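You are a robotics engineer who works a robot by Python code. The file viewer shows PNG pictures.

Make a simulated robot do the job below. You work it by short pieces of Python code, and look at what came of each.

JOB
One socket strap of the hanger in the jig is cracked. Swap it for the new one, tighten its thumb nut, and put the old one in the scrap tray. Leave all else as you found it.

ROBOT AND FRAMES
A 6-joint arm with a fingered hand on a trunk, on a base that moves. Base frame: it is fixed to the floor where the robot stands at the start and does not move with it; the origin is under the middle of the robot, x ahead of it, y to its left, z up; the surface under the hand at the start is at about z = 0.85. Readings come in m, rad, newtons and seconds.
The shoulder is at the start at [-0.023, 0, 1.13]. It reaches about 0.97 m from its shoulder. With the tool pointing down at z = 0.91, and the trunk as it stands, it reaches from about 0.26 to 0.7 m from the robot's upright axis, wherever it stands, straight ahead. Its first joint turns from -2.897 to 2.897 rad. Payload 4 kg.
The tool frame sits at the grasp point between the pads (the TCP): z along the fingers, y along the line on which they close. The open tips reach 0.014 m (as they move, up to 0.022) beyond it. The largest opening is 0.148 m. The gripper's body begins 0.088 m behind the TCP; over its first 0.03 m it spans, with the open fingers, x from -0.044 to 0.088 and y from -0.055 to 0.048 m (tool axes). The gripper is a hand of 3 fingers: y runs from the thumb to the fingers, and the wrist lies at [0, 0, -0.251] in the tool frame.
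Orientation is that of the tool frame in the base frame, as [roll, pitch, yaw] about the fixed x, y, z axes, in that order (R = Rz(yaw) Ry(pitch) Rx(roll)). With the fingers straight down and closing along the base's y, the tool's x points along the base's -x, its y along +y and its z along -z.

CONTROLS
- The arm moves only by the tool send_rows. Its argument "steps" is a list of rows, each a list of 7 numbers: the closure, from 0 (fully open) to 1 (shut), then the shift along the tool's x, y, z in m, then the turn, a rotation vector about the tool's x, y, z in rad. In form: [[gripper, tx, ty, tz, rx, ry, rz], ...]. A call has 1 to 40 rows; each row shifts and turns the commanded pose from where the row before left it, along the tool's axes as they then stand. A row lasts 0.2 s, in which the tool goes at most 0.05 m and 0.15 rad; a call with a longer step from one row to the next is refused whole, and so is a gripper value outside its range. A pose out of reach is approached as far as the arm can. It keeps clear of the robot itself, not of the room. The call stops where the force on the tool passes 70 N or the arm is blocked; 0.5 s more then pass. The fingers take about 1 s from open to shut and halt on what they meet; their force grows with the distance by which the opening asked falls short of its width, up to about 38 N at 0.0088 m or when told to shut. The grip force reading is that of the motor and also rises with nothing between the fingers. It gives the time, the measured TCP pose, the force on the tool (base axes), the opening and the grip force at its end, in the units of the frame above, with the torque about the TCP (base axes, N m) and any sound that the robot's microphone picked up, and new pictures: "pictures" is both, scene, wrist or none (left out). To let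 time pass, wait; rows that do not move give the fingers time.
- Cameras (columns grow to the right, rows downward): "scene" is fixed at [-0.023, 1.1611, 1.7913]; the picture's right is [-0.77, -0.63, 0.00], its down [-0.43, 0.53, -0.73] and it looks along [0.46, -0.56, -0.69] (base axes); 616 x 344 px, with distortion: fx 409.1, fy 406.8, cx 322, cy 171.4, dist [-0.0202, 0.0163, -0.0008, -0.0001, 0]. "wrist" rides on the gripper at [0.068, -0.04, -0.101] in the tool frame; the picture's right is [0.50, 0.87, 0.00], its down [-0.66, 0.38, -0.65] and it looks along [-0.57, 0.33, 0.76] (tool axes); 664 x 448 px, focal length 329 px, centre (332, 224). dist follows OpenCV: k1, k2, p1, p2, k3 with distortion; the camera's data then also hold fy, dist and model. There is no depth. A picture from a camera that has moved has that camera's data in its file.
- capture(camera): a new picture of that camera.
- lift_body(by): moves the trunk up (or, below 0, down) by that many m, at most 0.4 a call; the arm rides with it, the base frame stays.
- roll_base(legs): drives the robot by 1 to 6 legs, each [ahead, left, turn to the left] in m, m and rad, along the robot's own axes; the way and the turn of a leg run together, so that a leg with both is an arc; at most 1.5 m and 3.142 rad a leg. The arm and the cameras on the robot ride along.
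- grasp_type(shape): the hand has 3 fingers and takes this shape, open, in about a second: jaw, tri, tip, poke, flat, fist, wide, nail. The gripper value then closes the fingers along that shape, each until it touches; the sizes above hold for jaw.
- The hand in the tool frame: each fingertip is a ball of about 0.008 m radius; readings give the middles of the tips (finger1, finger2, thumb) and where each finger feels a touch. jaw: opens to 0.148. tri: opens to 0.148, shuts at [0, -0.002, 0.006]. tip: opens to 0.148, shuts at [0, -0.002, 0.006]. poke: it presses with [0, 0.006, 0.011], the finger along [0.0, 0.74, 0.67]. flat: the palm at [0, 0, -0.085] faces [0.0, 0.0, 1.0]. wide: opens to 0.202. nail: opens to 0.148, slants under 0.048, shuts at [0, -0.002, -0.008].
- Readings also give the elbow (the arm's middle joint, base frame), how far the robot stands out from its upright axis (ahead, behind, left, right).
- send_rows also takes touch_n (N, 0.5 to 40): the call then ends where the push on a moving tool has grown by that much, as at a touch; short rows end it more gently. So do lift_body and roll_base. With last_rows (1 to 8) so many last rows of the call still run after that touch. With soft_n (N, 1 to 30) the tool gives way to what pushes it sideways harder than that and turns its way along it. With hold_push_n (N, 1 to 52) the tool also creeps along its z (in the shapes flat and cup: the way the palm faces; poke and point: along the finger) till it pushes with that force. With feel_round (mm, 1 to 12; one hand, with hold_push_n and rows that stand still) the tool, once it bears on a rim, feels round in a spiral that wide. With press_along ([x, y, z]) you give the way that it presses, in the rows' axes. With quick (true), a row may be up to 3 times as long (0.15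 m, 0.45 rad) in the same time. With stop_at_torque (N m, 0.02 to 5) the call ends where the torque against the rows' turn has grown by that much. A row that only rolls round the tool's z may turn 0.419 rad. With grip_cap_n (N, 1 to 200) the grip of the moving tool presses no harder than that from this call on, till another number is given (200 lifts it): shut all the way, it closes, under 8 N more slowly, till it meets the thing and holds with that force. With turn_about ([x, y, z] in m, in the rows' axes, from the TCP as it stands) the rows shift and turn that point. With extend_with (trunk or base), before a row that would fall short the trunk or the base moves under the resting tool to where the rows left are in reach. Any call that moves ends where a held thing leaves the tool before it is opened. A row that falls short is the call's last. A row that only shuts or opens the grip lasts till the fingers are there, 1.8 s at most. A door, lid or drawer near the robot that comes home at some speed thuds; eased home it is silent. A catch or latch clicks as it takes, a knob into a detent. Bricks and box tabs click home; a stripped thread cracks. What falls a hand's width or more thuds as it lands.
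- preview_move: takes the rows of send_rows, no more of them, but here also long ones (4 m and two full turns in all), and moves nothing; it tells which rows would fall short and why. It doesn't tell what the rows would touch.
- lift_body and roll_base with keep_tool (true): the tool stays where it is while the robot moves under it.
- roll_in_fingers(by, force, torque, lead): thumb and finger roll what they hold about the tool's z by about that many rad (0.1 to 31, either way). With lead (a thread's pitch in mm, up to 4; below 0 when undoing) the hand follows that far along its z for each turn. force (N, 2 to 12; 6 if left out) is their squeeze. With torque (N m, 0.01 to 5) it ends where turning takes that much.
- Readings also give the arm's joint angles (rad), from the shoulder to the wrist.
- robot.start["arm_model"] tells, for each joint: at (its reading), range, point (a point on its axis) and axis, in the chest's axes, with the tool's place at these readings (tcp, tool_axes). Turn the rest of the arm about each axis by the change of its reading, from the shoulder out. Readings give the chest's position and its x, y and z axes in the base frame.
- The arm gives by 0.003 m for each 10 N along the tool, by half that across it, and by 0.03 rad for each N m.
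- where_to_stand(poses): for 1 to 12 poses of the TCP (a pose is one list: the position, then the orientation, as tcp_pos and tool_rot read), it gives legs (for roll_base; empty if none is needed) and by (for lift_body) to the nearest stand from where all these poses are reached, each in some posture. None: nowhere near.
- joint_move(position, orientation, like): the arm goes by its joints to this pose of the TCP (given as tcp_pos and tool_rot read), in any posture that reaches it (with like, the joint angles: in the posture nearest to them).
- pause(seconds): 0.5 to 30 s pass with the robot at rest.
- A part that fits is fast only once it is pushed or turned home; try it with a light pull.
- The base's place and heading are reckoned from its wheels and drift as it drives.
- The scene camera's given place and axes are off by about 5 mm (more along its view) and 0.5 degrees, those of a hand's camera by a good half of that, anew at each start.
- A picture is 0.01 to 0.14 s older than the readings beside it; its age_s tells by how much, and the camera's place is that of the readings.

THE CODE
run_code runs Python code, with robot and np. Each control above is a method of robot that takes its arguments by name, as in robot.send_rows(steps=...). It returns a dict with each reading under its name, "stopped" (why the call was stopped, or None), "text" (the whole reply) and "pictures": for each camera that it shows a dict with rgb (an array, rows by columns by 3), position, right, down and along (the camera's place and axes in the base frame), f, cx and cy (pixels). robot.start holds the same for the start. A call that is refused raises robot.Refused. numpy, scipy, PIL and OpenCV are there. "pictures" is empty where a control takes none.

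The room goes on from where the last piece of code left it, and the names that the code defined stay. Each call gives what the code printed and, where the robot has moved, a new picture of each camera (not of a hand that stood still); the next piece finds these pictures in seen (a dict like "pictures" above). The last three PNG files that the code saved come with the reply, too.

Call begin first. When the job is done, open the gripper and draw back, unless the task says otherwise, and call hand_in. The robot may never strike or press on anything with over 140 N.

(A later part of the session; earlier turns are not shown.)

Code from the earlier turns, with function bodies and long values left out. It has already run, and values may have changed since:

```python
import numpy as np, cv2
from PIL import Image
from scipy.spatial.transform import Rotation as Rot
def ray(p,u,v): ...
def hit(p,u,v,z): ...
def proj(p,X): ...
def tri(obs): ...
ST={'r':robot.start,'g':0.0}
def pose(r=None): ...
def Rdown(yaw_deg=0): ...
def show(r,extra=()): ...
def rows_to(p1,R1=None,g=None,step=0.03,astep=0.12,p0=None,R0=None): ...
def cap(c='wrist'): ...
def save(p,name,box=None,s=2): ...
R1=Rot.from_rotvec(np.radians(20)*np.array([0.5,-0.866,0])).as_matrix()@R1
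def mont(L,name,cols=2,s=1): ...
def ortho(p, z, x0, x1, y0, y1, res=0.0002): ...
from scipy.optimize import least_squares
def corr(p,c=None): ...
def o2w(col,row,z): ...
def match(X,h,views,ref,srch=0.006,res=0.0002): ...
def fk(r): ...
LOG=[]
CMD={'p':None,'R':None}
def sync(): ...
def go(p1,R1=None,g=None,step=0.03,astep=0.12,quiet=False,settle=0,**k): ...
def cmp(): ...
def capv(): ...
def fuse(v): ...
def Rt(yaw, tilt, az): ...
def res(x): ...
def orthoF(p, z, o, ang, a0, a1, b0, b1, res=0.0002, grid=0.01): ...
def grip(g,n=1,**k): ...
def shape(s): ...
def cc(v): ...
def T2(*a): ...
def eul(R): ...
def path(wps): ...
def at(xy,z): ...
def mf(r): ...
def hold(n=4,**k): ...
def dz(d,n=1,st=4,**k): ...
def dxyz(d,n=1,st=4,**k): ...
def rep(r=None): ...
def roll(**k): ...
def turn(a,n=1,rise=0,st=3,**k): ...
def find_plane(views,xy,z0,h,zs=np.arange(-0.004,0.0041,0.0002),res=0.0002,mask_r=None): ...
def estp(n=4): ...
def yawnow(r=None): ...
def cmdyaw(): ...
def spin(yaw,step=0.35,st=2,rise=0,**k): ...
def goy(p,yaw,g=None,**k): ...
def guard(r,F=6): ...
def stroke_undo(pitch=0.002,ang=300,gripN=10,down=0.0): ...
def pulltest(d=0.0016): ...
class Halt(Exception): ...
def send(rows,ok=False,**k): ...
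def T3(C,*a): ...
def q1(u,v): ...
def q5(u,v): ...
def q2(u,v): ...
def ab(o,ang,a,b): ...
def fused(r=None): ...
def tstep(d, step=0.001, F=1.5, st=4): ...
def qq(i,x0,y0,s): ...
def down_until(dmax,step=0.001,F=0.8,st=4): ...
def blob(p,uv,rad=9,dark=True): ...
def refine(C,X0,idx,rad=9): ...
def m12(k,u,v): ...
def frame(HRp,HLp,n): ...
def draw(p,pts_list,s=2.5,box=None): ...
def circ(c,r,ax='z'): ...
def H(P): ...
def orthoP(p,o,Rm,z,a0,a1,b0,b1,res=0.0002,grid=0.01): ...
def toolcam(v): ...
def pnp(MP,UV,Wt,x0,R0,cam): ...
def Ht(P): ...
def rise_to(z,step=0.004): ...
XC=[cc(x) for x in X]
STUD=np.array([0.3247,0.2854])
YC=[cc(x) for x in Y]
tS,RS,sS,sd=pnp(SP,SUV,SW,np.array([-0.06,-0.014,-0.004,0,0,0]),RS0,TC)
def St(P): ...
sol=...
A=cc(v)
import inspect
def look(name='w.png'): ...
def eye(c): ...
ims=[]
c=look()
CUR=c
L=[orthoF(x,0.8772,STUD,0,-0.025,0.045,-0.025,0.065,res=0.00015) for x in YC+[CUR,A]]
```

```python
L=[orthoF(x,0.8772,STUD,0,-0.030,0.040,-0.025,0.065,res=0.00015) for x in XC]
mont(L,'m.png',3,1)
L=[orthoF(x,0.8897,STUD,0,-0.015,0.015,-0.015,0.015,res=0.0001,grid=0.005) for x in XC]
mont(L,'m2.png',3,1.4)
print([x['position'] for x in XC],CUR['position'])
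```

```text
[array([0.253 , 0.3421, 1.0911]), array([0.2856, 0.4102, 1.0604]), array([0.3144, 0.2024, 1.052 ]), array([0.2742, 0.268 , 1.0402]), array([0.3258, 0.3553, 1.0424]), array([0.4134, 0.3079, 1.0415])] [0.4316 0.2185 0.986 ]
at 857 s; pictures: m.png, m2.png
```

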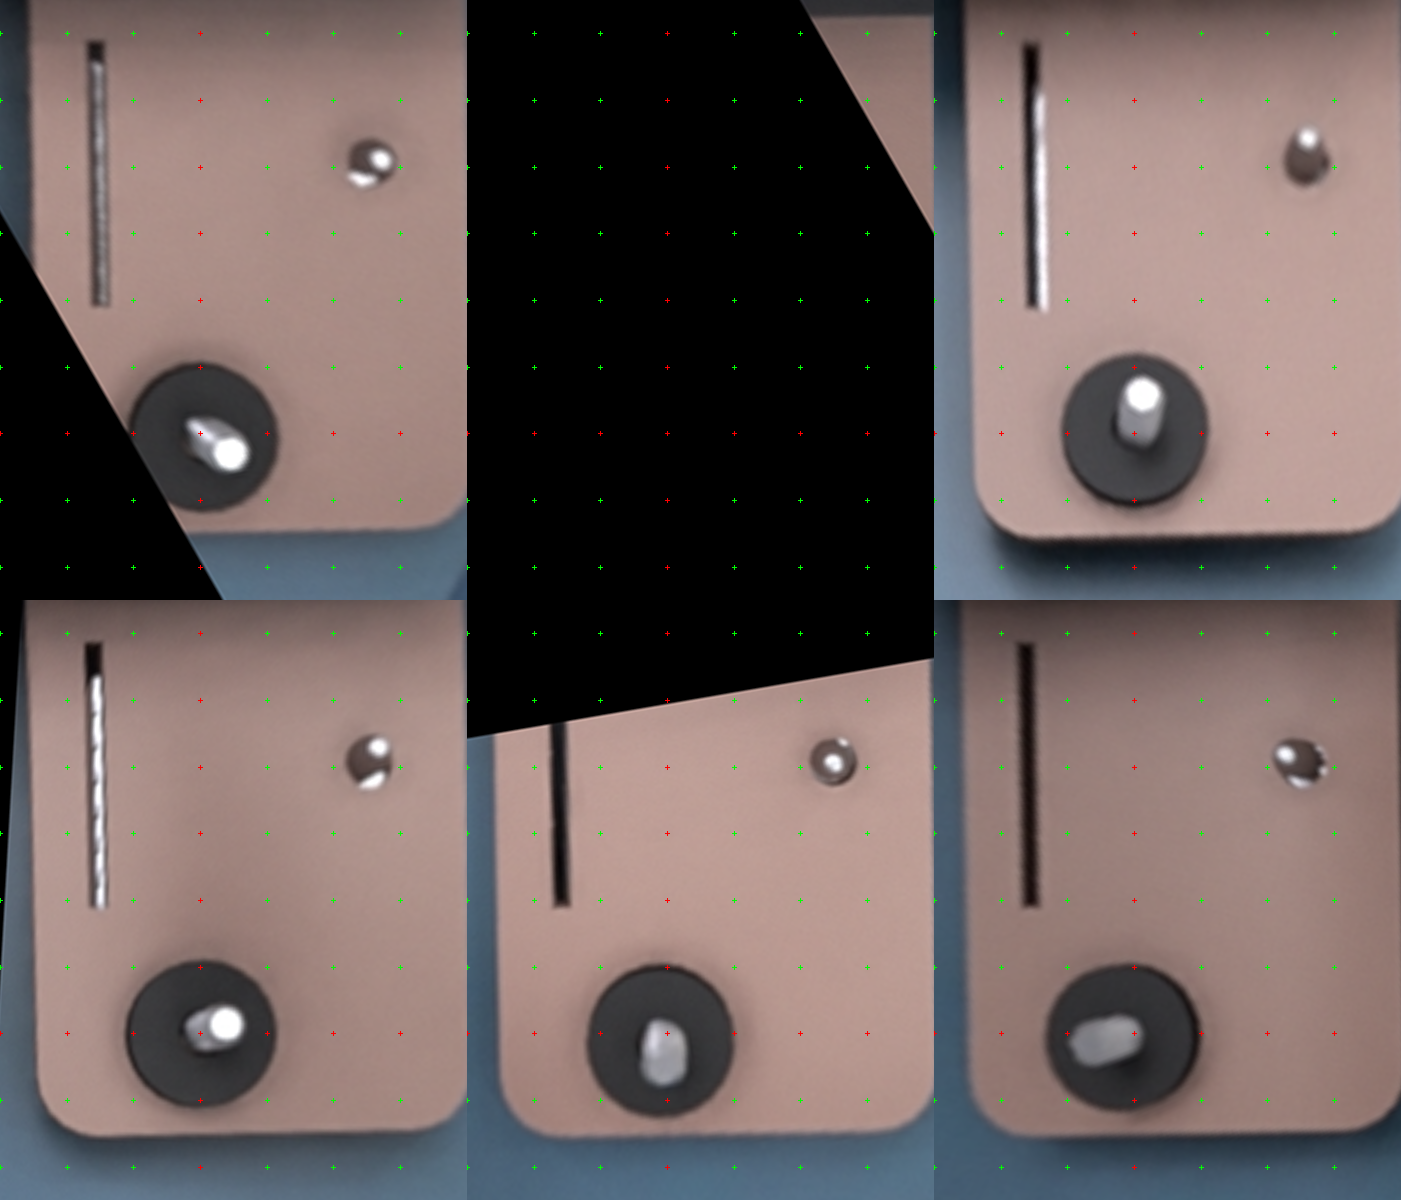

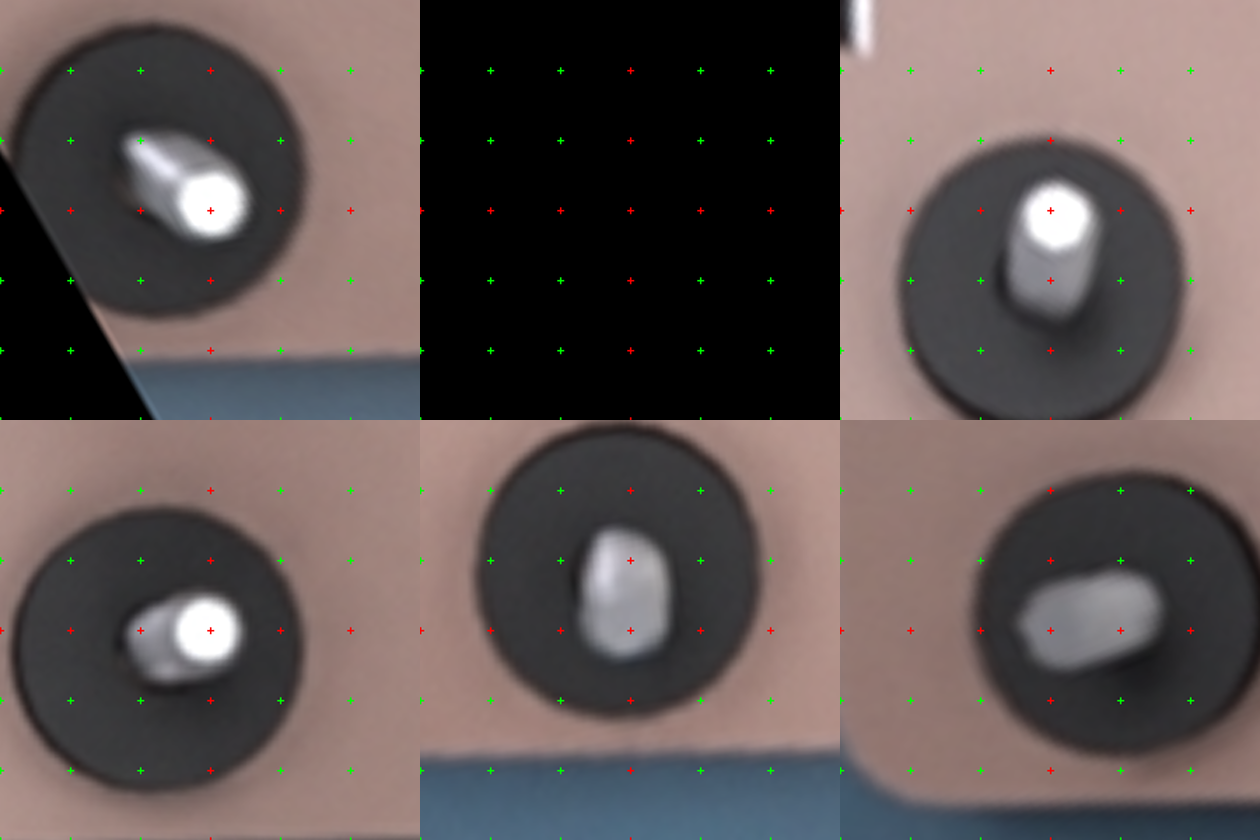

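```python
TA=toolcam(A)
def match(im0,im1,uv,w=9,guess=(0,0),sr=8):
    S=4
    g0=cv2.resize(cv2.cvtColor(im0,cv2.COLOR_RGB2GRAY).astype(np.float32),None,fx=S,fy=S,interpolation=cv2.INTER_CUBIC)
    g1=cv2.resize(cv2.cvtColor(im1,cv2.COLOR_RGB2GRAY).astype(np.float32),None,fx=S,fy=S,interpolation=cv2.INTER_CUBIC)
    u,v=[int(round((x+.5)*S-.5)) for x in uv];W=w*S;R=sr*S
    T=g0[v-W:v+W+1,u-W:u+W+1];gu,gv=u+int(guess[0]*S),v+int(guess[1]*S)
    I=g1[gv-W-R:gv+W+R+1,gu-W-R:gu+W+R+1]
    M=cv2.matchTemplate(I,T,cv2.TM_CCOEFF_NORMED);j,i=np.unravel_index(M.argmax(),M.shape)
    return np.array([(i-R+gu-u)/S,(j-R+gv-v)/S]),M.max()
def sframe(uv,h):
    d=ray(TA,np.array(uv,float));o=TA['position'];n=RS[:,2]
    t=((tS+h*n-o)@n)/(d@n);return (o+t*d-tS)@RS
feat=[((251.3,268.8),0.0003,14),((299,194),0,11),((317,156),0,13),((303,96),0.0,7),((383,149),0.0,7),((490,19),0.0046,8),((449,65),0.0046,8)]
MPs=np.array([sframe(f[0],f[1]) for f in feat]);print(MPs)
def strapfit(v,verbose=True,guess=None):
    UV=[];Wt=[]
    for f in feat:
        d,q=match(A['rgb'],v['rgb'],f[0],f[2]);UV.append(np.array(f[0])+d);Wt.append(1.0 if q>0.75 else 0.1)
        if verbose:print(f[0],d,round(q,2))
    Wt=np.array(Wt);Wt[0]*=3;Wt[1]*=2;Wt[2]*=2
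    t,R,s_,sd=pnp(MPs,np.array(UV),Wt,np.r_[tS,0,0,0],RS,TA)
    if verbose:print('res',s_.fun.reshape(-1,2).round(1).tolist(),'sd',sd)
    return t,R
t1,R1=strapfit(CUR)
print((t1-tS)@RS,np.degrees(Rot.from_matrix(RS.T@R1).as_rotvec()))
print('eyelet',CUR['tp']+CUR['tR']@t1)
```

```text
Traceback (most recent call last):
  File "code99", line 15, in <module>
    MPs=np.array([sframe(f[0],f[1]) for f in feat]);print(MPs)
                  ~~~~~~^^^^^^^^^^^
  File "code99", line 12, in sframe
    d=ray(TA,np.array(uv,float));o=TA['position'];n=RS[:,2]
TypeError: ray() missing 1 required positional argument: 'v'
at 857 s; pictures: none, as the robot has not moved
```

```python
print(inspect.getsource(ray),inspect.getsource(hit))
def sframe(uv,h):
    d=ray(TA,uv[0],uv[1]);o=TA['position'];n=RS[:,2]
    t=((tS+h*n-o)@n)/(d@n);return (o+t*d-tS)@RS
MPs=np.array([sframe(f[0],f[1]) for f in feat]);print(MPs)
def strapfit(v,verbose=True,guess=None):
    UV=[];Wt=[]
    for f in feat:
        d,q=match(A['rgb'],v['rgb'],f[0],f[2],sr=8 if f[0][1]>30 else 7);UV.append(np.array(f[0])+d);Wt.append(1.0 if q>0.75 else 0.1)
        if verbose:print(f[0],d,round(q,2))
    Wt=np.array(Wt);Wt[0]*=3;Wt[1]*=2;Wt[2]*=2
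    t,R,s_,sd=pnp(MPs,np.array(UV),Wt,np.r_[tS,0,0,0],RS,TA)
    if verbose:print('res',s_.fun.reshape(-1,2).round(1).tolist(),'sd',sd)
    return t,R
t1,R1=strapfit(CUR)
print((t1-tS)@RS,np.degrees(Rot.from_matrix(RS.T@R1).as_rotvec()))
print('eyelet',CUR['tp']+CUR['tR']@t1)
```

```text
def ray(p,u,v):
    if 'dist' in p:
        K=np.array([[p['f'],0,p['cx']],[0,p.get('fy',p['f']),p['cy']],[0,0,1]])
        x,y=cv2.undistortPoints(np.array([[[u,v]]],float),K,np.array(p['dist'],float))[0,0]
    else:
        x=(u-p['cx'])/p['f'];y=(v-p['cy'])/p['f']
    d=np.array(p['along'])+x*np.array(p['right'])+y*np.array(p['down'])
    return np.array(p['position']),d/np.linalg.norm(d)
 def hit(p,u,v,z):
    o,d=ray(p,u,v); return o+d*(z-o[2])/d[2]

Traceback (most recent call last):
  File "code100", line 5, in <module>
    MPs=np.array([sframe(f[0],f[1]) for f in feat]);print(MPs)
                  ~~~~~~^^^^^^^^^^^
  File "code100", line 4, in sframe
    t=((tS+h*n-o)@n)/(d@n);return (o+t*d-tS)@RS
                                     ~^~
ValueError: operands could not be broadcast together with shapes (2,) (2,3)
at 857 s; pictures: none, as the robot has not moved
```

```python
def sframe(uv,h):
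    o,d=ray(TA,uv[0],uv[1]);n=RS[:,2]
    t=((tS+h*n-o)@n)/(d@n);return (o+t*d-tS)@RS
MPs=np.array([sframe(f[0],f[1]) for f in feat]);print(MPs)
def strapfit(v,verbose=True,guess=None):
    UV=[];Wt=[]
    for f in feat:
        d,q=match(A['rgb'],v['rgb'],f[0],f[2],sr=8 if f[0][1]>30 else 7);UV.append(np.array(f[0])+d);Wt.append(1.0 if q>0.75 else 0.1)
        if verbose:print(f[0],d,round(q,2))
    Wt=np.array(Wt);Wt[0]*=3;Wt[1]*=2;Wt[2]*=2
    t,R,s_,sd=pnp(MPs,np.array(UV),Wt,np.r_[tS,0,0,0],RS,TA)
    if verbose:print('res',s_.fun.reshape(-1,2).round(1).tolist(),'sd',sd)
    return t,R
t1,R1=strapfit(CUR)
print((t1-tS)@RS,np.degrees(Rot.from_matrix(RS.T@R1).as_rotvec()))
print('eyelet',CUR['tp']+CUR['tR']@t1)
```

```text
[[ 0.0005  0.0003  0.0003]
 [ 0.0515 -0.0001 -0.    ]
 [ 0.0691  0.0015 -0.    ]
 [ 0.084   0.0144  0.    ]
 [ 0.0839 -0.0151  0.    ]
 [ 0.1258 -0.0157  0.0046]
 [ 0.1137 -0.0146  0.0046]]
(251.3, 268.8) [-4.25  6.  ] 0.95
(299, 194) [-0.25  0.  ] 0.99
(317, 156) [ 1.   -1.75] 0.99
(303, 96) [ 5. -6.] 0.73
(383, 149) [ 0.75 -3.  ] 0.99
(490, 19) [-3.   -1.75] 0.99
(449, 65) [ 0.75 -4.  ] 0.92
res [[-0.1, -0.0], [0.2, -0.1], [0.1, 0.3], [-0.3, 0.4], [0.0, -0.2], [0.4, -0.1], [-0.6, 0.1]] sd [0.0001 0.0001 0.0001 0.0305 0.0031 0.0017]
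[0.0002 0.0004 0.0043] [ 1.6504  4.7238 -0.4259]
eyelet [0.3268 0.2859 0.8917]
at 857 s; pictures: none, as the robot has not moved
```

```python
EA=np.array([np.cos(np.radians(-34)),np.sin(np.radians(-34)),0]);EB=np.array([-EA[1],EA[0],0])
REF0=orthoF(CUR,0.8772,STUD,0,-0.025,0.045,-0.025,0.065,res=0.00015,grid=0)
def reg(c):
    im=orthoF(c,0.8772,STUD,0,-0.025,0.045,-0.025,0.065,res=0.00015,grid=0)
    g0=cv2.cvtColor(REF0,cv2.COLOR_RGB2GRAY).astype(np.float32);g1=cv2.cvtColor(im,cv2.COLOR_RGB2GRAY).astype(np.float32)
    T=g0[20:120,30:100];M=cv2.matchTemplate(g1[0:140,10:120],T,cv2.TM_CCOEFF_NORMED);j,i=np.unravel_index(M.argmax(),M.shape)
    return np.array([(i-20)*0.00015,-(j-20)*0.00015])
def eye2(c,uv): 
    u,v=int(round(uv[0])),int(round(uv[1]))
    return cv2.resize(c['rgb'][v-14:v+14,u-18:u+18],None,fx=12,fy=12,interpolation=cv2.INTER_CUBIC)
def status(tag=''):
    v=capv();c=cc(v);t,R=strapfit(c,False);P=c['tp']+c['tR']@t;d=reg(c)
    e=np.r_[P[:2]-(STUD+[0,-0.0005]+d),0]
    print(tag,'cmd',CMD['p'],'F',mf(ST['r']),'a,b',round(e@EA*1000,1),round(e@EB*1000,1),'z',round(P[2],4),'rot',np.degrees(Rot.from_matrix(RS.T@R).as_rotvec()).round(1),'reg',d)
    ims.append(eye2(c,proj(TA,t)));return c,e,P
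ims=[]
status('now')
dxyz([0,0,0.0006],1,st=4);status('up')
for i in range(2):
    dxyz(-EB*0.0008,1,st=5);status(i)
mont(ims,'m.png',2,1)
```

```text
now cmd [0.3605 0.2419 0.8819] F [-0.23  0.25  1.13] a,b 1.2 2.0 z 0.8917 rot [ 1.7  4.7 -0.4] reg [0. 0.]
up cmd [0.3605 0.2419 0.8825] F [-0.14  0.09 -0.34] a,b 1.2 2.2 z 0.8925 rot [ 1.3  4.5 -0.4] reg [-0.0006  0.0004]
0 cmd [0.3601 0.2412 0.8825] F [ 0.29  0.15 -0.4 ] a,b 1.2 0.5 z 0.8922 rot [-4.7  4.6  0. ] reg [-0.0004  0.0003]
1 cmd [0.3596 0.2406 0.8825] F [ 0.05  0.37 -0.1 ] a,b 2.7 -1.3 z 0.8932 rot [-4.   4.6  0.6] reg [-0.0015  0.0018]
at 861 s; pictures: scene, wrist, m.png
```

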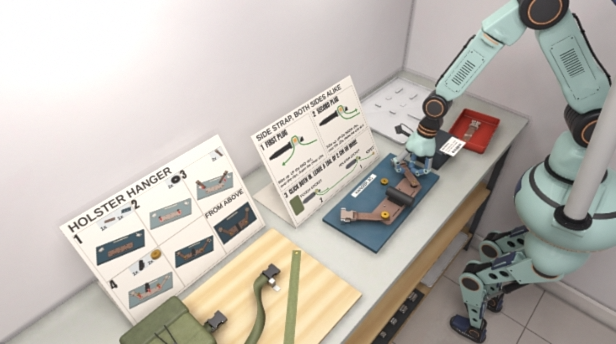

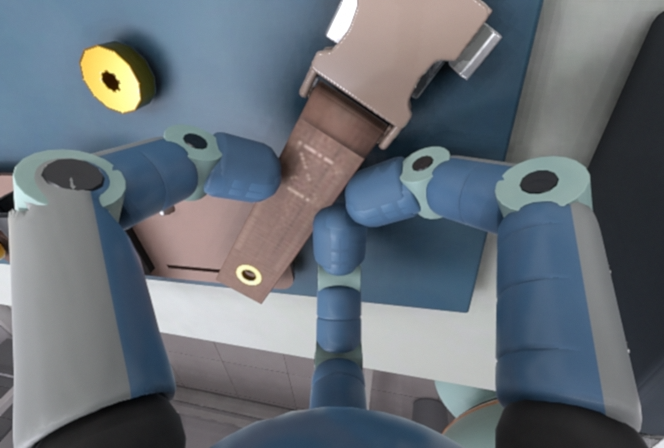

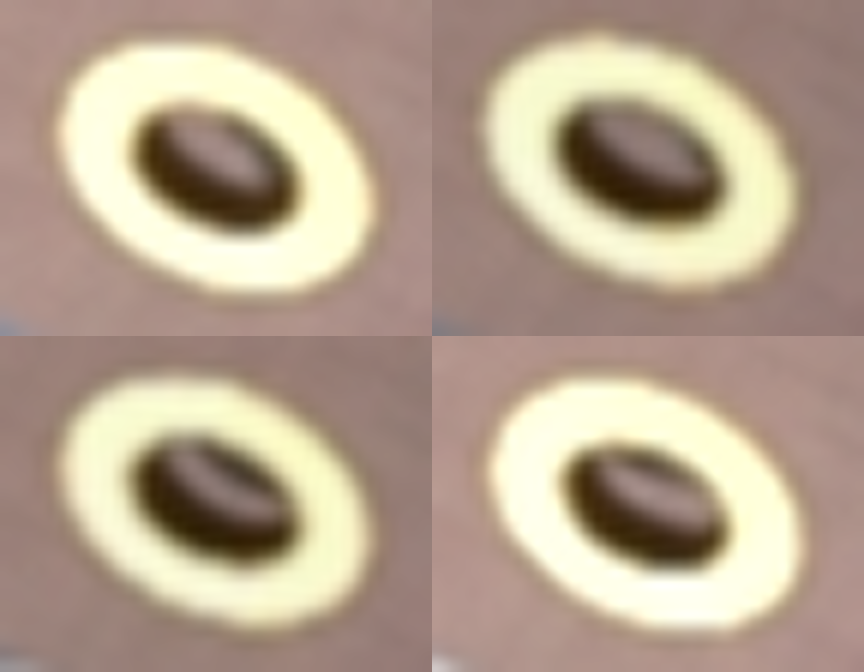

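```python
CUR3=np.array([hit(CUR,*uv,z) for uv,z in [((115,86),.8777),((171,269.5),.8772),((166,214),.8835),((472,315),.8667),((503,48),.889)]])
CUV=proj(CUR,CUR3)
def regcam(c):
    UV=[];W=[]
    pr=proj(c,CUR3)
    for uv,p_ in zip(CUV,pr):
        d,q=match(CUR['rgb'],c['rgb'],uv,10,guess=p_-uv,sr=5);UV.append(uv+d);W.append(1. if q>0.85 else 0.02)
    UV=np.array(UV);W=np.array(W)
    def mk(x):
        q=dict(c);R=Rot.from_rotvec(x[3:]).as_matrix()
        q['position']=c['tp']+x[:3]+R@(np.array(c['position'])-c['tp']);q['tp']=c['tp']+x[:3];q['tR']=R@c['tR']
        for k in('right','down','along'):q[k]=R@np.array(c[k])
        return q
    f=lambda x:np.r_[((proj(mk(x),CUR3)-UV)*W[:,None]).ravel()/0.3,x[:3]/0.001,x[3:]/0.003]
    s_=least_squares(f,np.zeros(6),x_scale=0.001);return mk(s_.x),s_.x,W
def strapfit(v,verbose=False):
    UV=[];Wt=[]
    for f in feat:
        d,q=match(A['rgb'],v['rgb'],f[0],f[2],sr=8 if f[0][1]>30 else 7);UV.append(np.array(f[0])+d);Wt.append(1.0 if q>0.85 else 0.02)
    Wt=np.array(Wt);Wt[0]*=3;Wt[1]*=2;Wt[2]*=2;Wt[3]=0.02;Wt[6]*=0.3;UV=np.array(UV)
    def f(x): return np.r_[((proj(TA,tS+x[:3]+MPs@(RS@Rot.from_rotvec(x[3:]).as_matrix()).T)-UV)*Wt[:,None]).ravel(),x[3]/0.02]
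    x=least_squares(f,np.zeros(6),x_scale=0.01,loss='soft_l1',f_scale=0.5).x
    return tS+x[:3],RS@Rot.from_rotvec(x[3:]).as_matrix()
def status(tag=''):
    v=capv();c,x,W=regcam(cc(v));t,R=strapfit(c);P=c['tp']+c['tR']@t
    e=np.r_[P[:2]-(STUD+[0,-0.0005]),0]
    print(tag,'cmd',CMD['p'],'tp',c['tp'],'F',mf(ST['r']),'a,b',round(e@EA*1000,1),round(e@EB*1000,1),'z',round(P[2],4),'rot',np.degrees(Rot.from_matrix(RS.T@R).as_rotvec()).round(1),(W>.5).astype(int))
    ims.append(eye2(c,proj(TA,t)));return c,e,P
ims=[]
c,e,P=status('now')
dxyz(EB*0.0003,1,st=4);status('b')
for i in range(2):
    r=dxyz([0,0,-0.0006],1,st=5);status(i)
    if mf(r)[2]>0.7:break
mont(ims,'m.png',2,1)
```

```text
now cmd [0.3596 0.2406 0.8825] tp [0.3625 0.2425 0.8811] F [ 0.05  0.37 -0.1 ] a,b 1.0 -1.0 z 0.8921 rot [-0.   4.4  0.6] [1 1 1 1 1]
b cmd [0.3598 0.2408 0.8825] tp [0.3632 0.2419 0.8811] F [0.27 0.12 0.  ] a,b 1.9 -1.3 z 0.892 rot [-0.   4.3  0.7] [1 1 1 1 1]
0 cmd [0.3598 0.2408 0.8819] tp [0.3632 0.2428 0.8801] F [-0.34  0.04 -0.19] a,b 1.4 0.1 z 0.8911 rot [0.  4.5 0.1] [1 1 1 1 1]
1 cmd [0.3598 0.2408 0.8813] tp [0.3632 0.2428 0.88  ] F [ 0.    0.08 -0.26] a,b 1.4 0.1 z 0.8911 rot [0.  4.5 0.1] [1 1 1 1 1]
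at 865 s; pictures: scene, wrist, m.png
```

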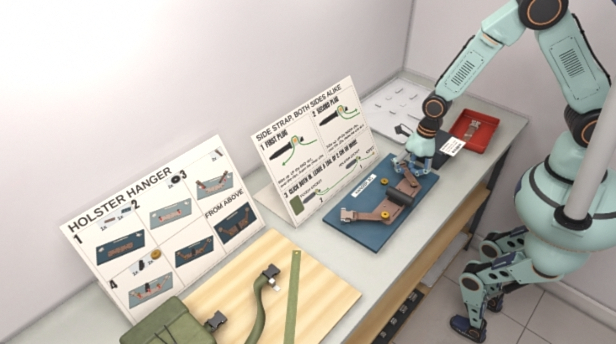

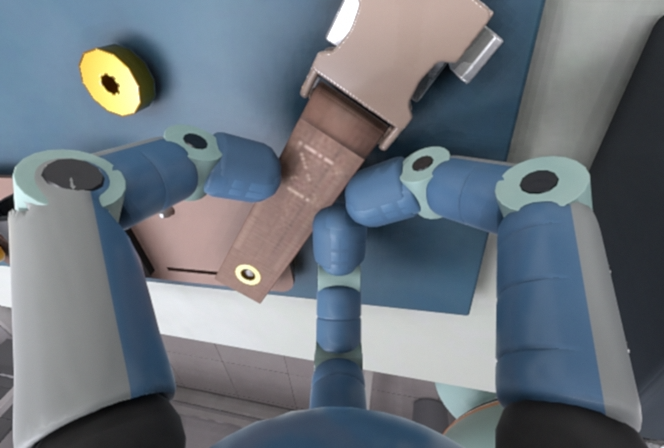

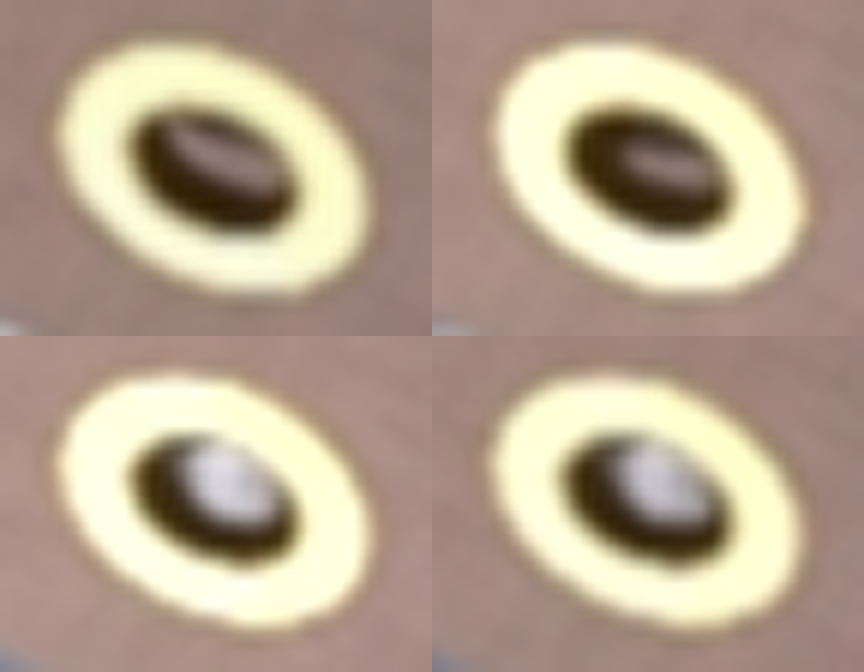

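```python
ims=[]
for i in range(4):
    r=dxyz([0,0,-0.0007],1,st=5);status(i)
    if np.linalg.norm(mf(r))>1.3:break
mont(ims,'m.png',2,1)
```

```text
0 cmd [0.3598 0.2408 0.8806] tp [0.3632 0.2428 0.8797] F [-0.11  0.43  1.96] a,b 1.3 0.1 z 0.891 rot [0.1 4.5 0. ] [1 1 1 1 1]
at 866 s; pictures: scene, wrist, m.png
```

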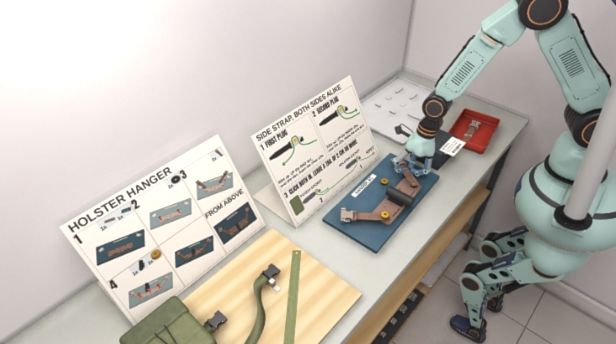

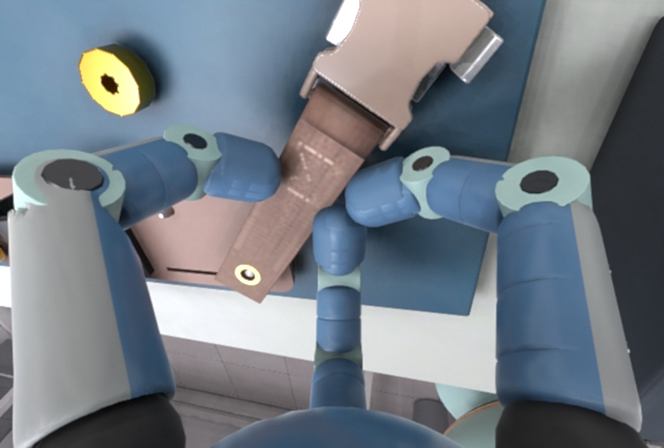

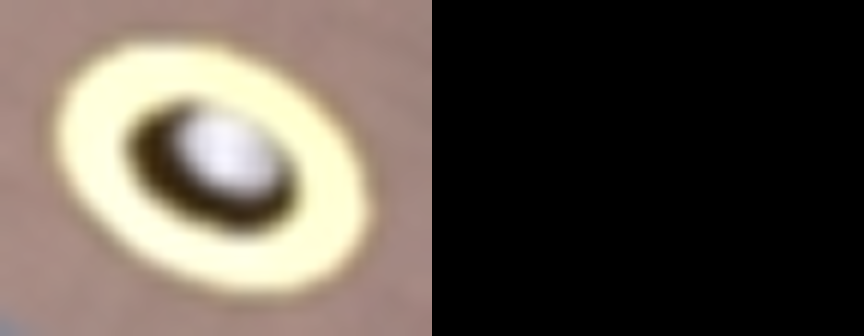

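```python
ims=[]
for i in range(3):
    r=dxyz(-EA*0.0004,1,st=5);status(i)
    if mf(r)[2]<0.6:break
mont(ims,'m.png',2,1)
```

```text
0 cmd [0.3595 0.241  0.8806] tp [0.3625 0.2437 0.8787] F [-0.07 -0.12 -0.06] a,b 0.2 0.4 z 0.8886 rot [-0.1  3.2  0. ] [1 1 1 1 1]
at 867 s; pictures: scene, wrist, m.png
```

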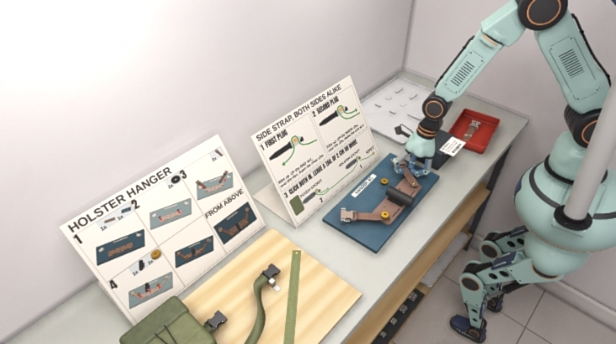

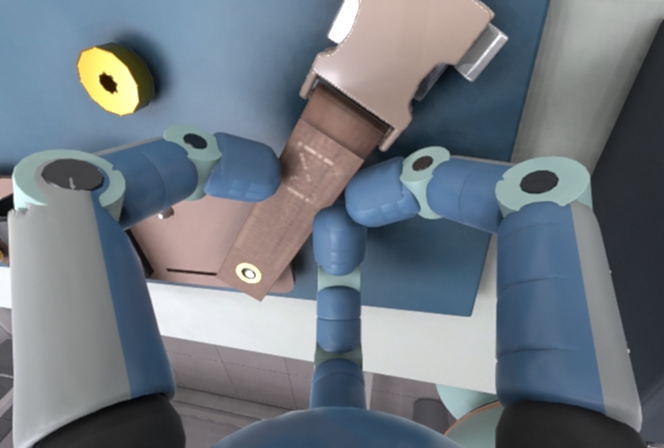

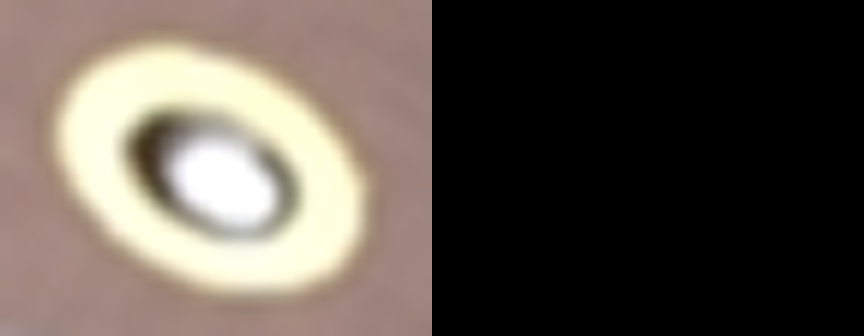

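```python
ims=[]
for i in range(6):
    r=dxyz([0,0,-0.0007],1,st=5);status(i)
    if np.linalg.norm(mf(r))>1.3:break
mont(ims,'m.png',3,1)
```

```text
0 cmd [0.3595 0.241  0.8799] tp [0.3621 0.2433 0.8781] F [-0.04  0.04 -0.01] a,b 0.2 -0.1 z 0.8877 rot [-0.1  2.7  0.2] [1 1 1 1 1]
1 cmd [0.3595 0.241  0.8792] tp [0.3624 0.2429 0.8774] F [ 0.11  0.01 -0.1 ] a,b 0.5 -0.4 z 0.8864 rot [-0.1  2.1  0.3] [1 1 1 1 1]
2 cmd [0.3595 0.241  0.8785] tp [0.3624 0.243  0.8767] F [-0.14 -0.19 -0.25] a,b 0.4 -0.5 z 0.8848 rot [-0.1  1.2  0.4] [1 1 1 1 1]
3 cmd [0.3595 0.241  0.8778] tp [0.3621 0.2433 0.8761] F [-0.19  0.01 -0.06] a,b -0.0 -0.2 z 0.8842 rot [-0.2  1.1  0.2] [1 1 1 1 1]
4 cmd [0.3595 0.241  0.8771] tp [0.3621 0.2434 0.8762] F [-0.18  0.05 -0.33] a,b -0.0 -0.2 z 0.8841 rot [-0.2  1.   0.2] [1 1 1 1 1]
5 cmd [0.3595 0.241  0.8764] tp [0.3621 0.2434 0.8754] F [-0.02 -0.19  0.57] a,b 0.0 -0.2 z 0.8834 rot [-0.1  0.7  0.3] [1 1 1 1 1]
at 875 s; pictures: scene, wrist, m.png
```

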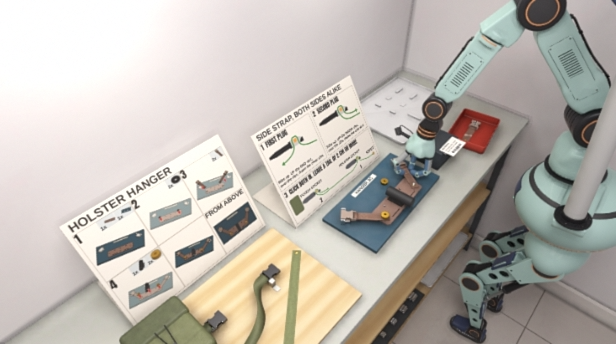

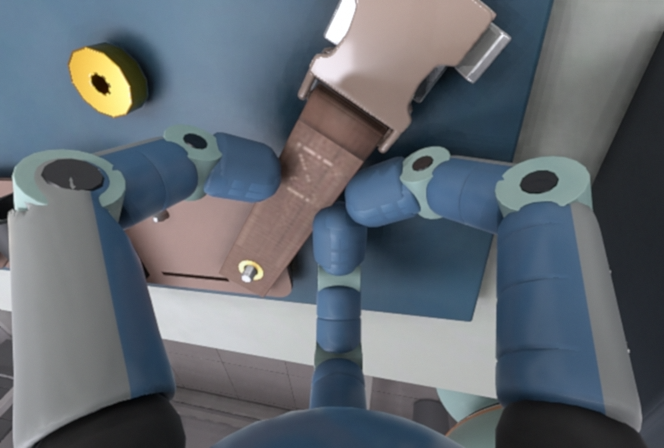

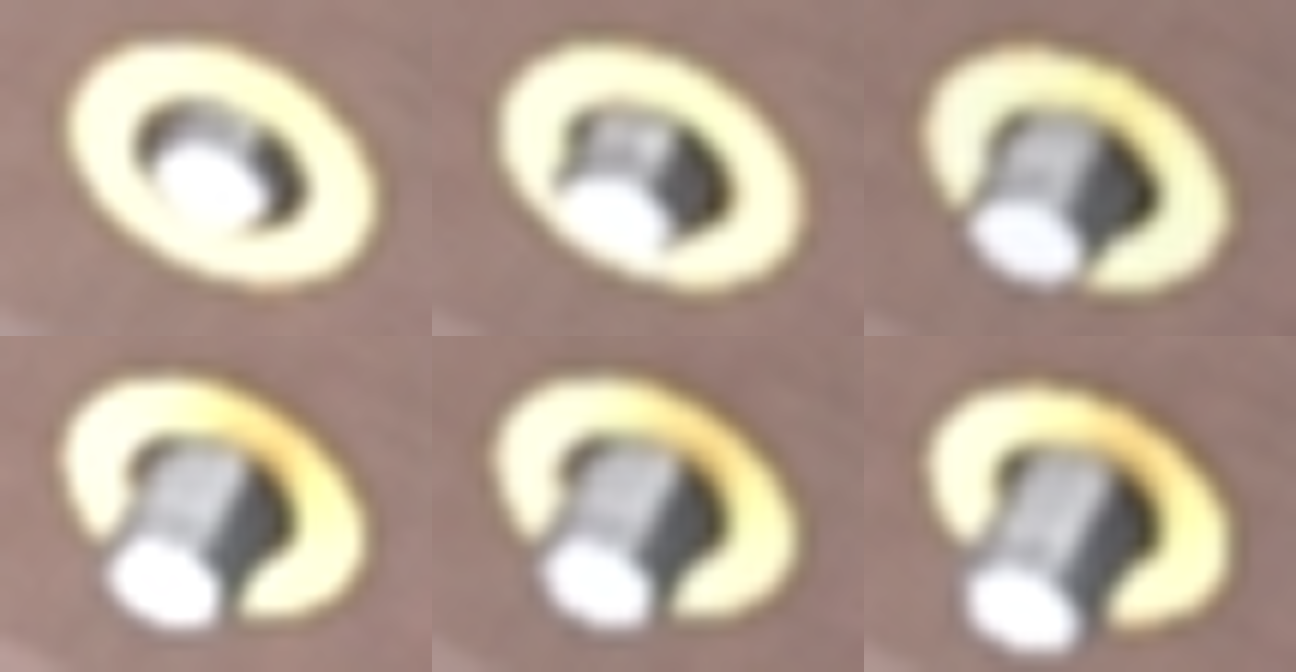

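```python
c=look()
seenk=set()
tp,tR=c['tp'],c['tR']
for r,p,R in LOG:
    if r.get('shape')=='nail' and not any(r.get('touch') or [0]):
        k=round(r['finger_gap'],3)
        if k in seenk or k>0.07: continue
        seenk.add(k)
        F=np.array(r['fingertips']);Wd=tp+F@tR.T-np.r_[STUD,0]
        print(r['time'],k,[(round(w@EA*1000),round(w@EB*1000),round(w[2],4)) for w in Wd])
F=np.array(ST['r']['fingertips']);Wd=tp+F@tR.T-np.r_[STUD,0];print('now',[(round(w@EA*1000),round(w@EB*1000),round(w[2],4)) for w in Wd])
im=orthoF(XC[2],0.8772,STUD,-34,-0.02,0.14,-0.05,0.05,res=0.0002);Image.fromarray(im).save('o.png')
```

```text
eyelet [0.3239 0.285  0.8829] heading -34.19749821393548 z axis [-0.0005 -0.0019  1.    ]
93.2 0.05 [(83, -32, np.float64(0.8763)), (26, -30, np.float64(0.88)), (55, 17, np.float64(0.8885))]
94.4 0.038 [(77, -29, np.float64(0.8797)), (31, -28, np.float64(0.8826)), (54, 10, np.float64(0.8891))]
95.7 0.027 [(71, -27, np.float64(0.8796)), (37, -26, np.float64(0.8819)), (54, 5, np.float64(0.8875))]
96.9 0.015 [(68, -24, np.float64(0.8822)), (41, -24, np.float64(0.8836)), (54, -2, np.float64(0.8873))]
98.0 0.005 [(62, -21, np.float64(0.8831)), (46, -20, np.float64(0.8843)), (54, -6, np.float64(0.8861))]
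545.6 0.047 [(80, -31, np.float64(0.8787)), (28, -31, np.float64(0.8818)), (55, 15, np.float64(0.8896))]
629.1 0.036 [(77, -28, np.float64(0.8796)), (32, -29, np.float64(0.882)), (54, 10, np.float64(0.8884))]
now [(65, -24, np.float64(0.8845)), (51, -20, np.float64(0.8848)), (55, 14, np.float64(0.89))]
at 875 s; pictures: w2.png, s.png, o.png
```

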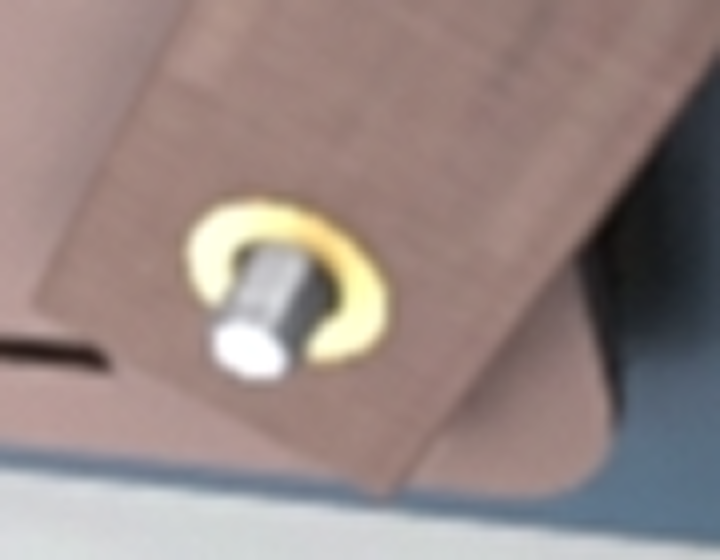

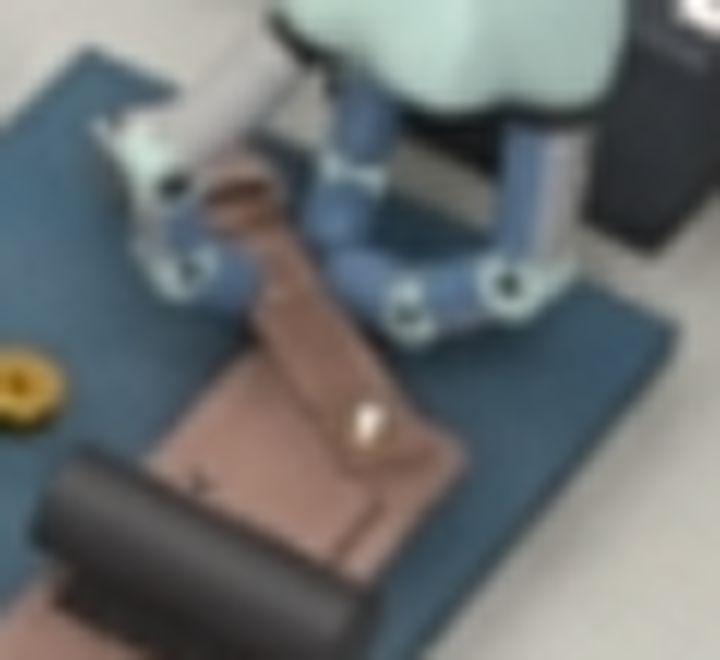

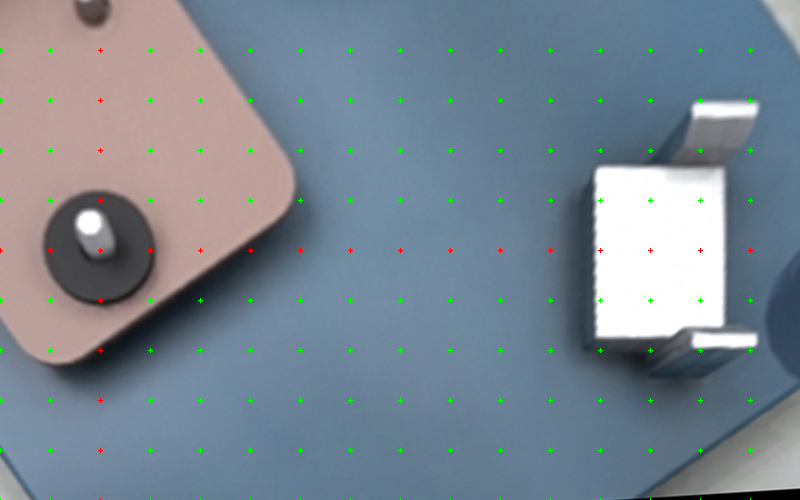

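```python
r=grip(0.67,1,ok=True);rep()
r=hold(5,ok=True);rep();print(r['fingertips'])
r=dxyz(EB*0.005,3,st=4,ok=True);rep()
v=capv()
```

```text
None tcp [0.3616, 0.2438, 0.8764] fk [0.362  0.2447 0.8763] cmd [0.3595 0.241  0.8764] F [0.12 0.14 0.8 ] M [-0.01, -0.03, -0.03] gap 0.0493 0.1 touch None []
None tcp [0.3617, 0.2438, 0.8764] fk [0.362  0.2447 0.8763] cmd [0.3595 0.241  0.8764] F [-0.31 -0.18 -0.11] M [-0.06, 0.06, 0.0] gap 0.0495 0.1 touch None []
[[0.028, 0.016, -0.0073], [-0.028, 0.0159, -0.0068], [-0.0004, -0.0326, -0.0072]]
None tcp [0.3645, 0.2474, 0.8755] fk [0.3649 0.2486 0.8768] cmd [0.3623 0.2452 0.8764] F [ 0.   -0.06 -0.11] M [0.0, -0.03, 0.02] gap 0.0495 0.0 touch None []
at 879 s; pictures: scene, wrist
```

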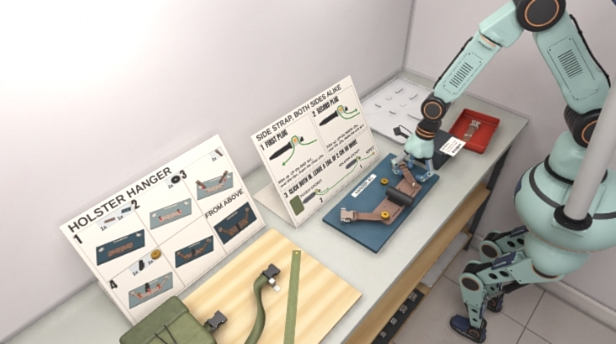

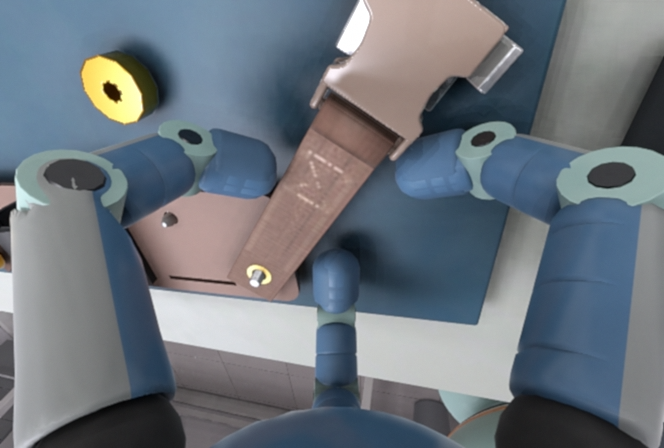

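```python
dxyz(-EB*0.001,1,st=1)
r=dxyz([0,0,0.006],4,st=4);rep()
v=capv();Image.fromarray(v['rgb']).save('w.png')
if np.linalg.norm(mf(r))<0.8:
    r=dxyz([0,0,0.008],4,st=4);rep()
```

```text
None tcp [0.3631, 0.2469, 0.8821] fk [0.3645 0.248  0.8814] cmd [0.3617 0.2444 0.8824] F [ 0.27  0.24 -0.02] M [-0.02, 0.0, 0.03] gap 0.0495 0.1 touch None []
None tcp [0.3655, 0.2475, 0.8891] fk [0.3655 0.2478 0.8897] cmd [0.3617 0.2444 0.8904] F [ 0.   -0.23  0.18] M [0.01, -0.03, 0.02] gap 0.0495 0.1 touch None []
at 883 s; pictures: scene, wrist, w.png
```

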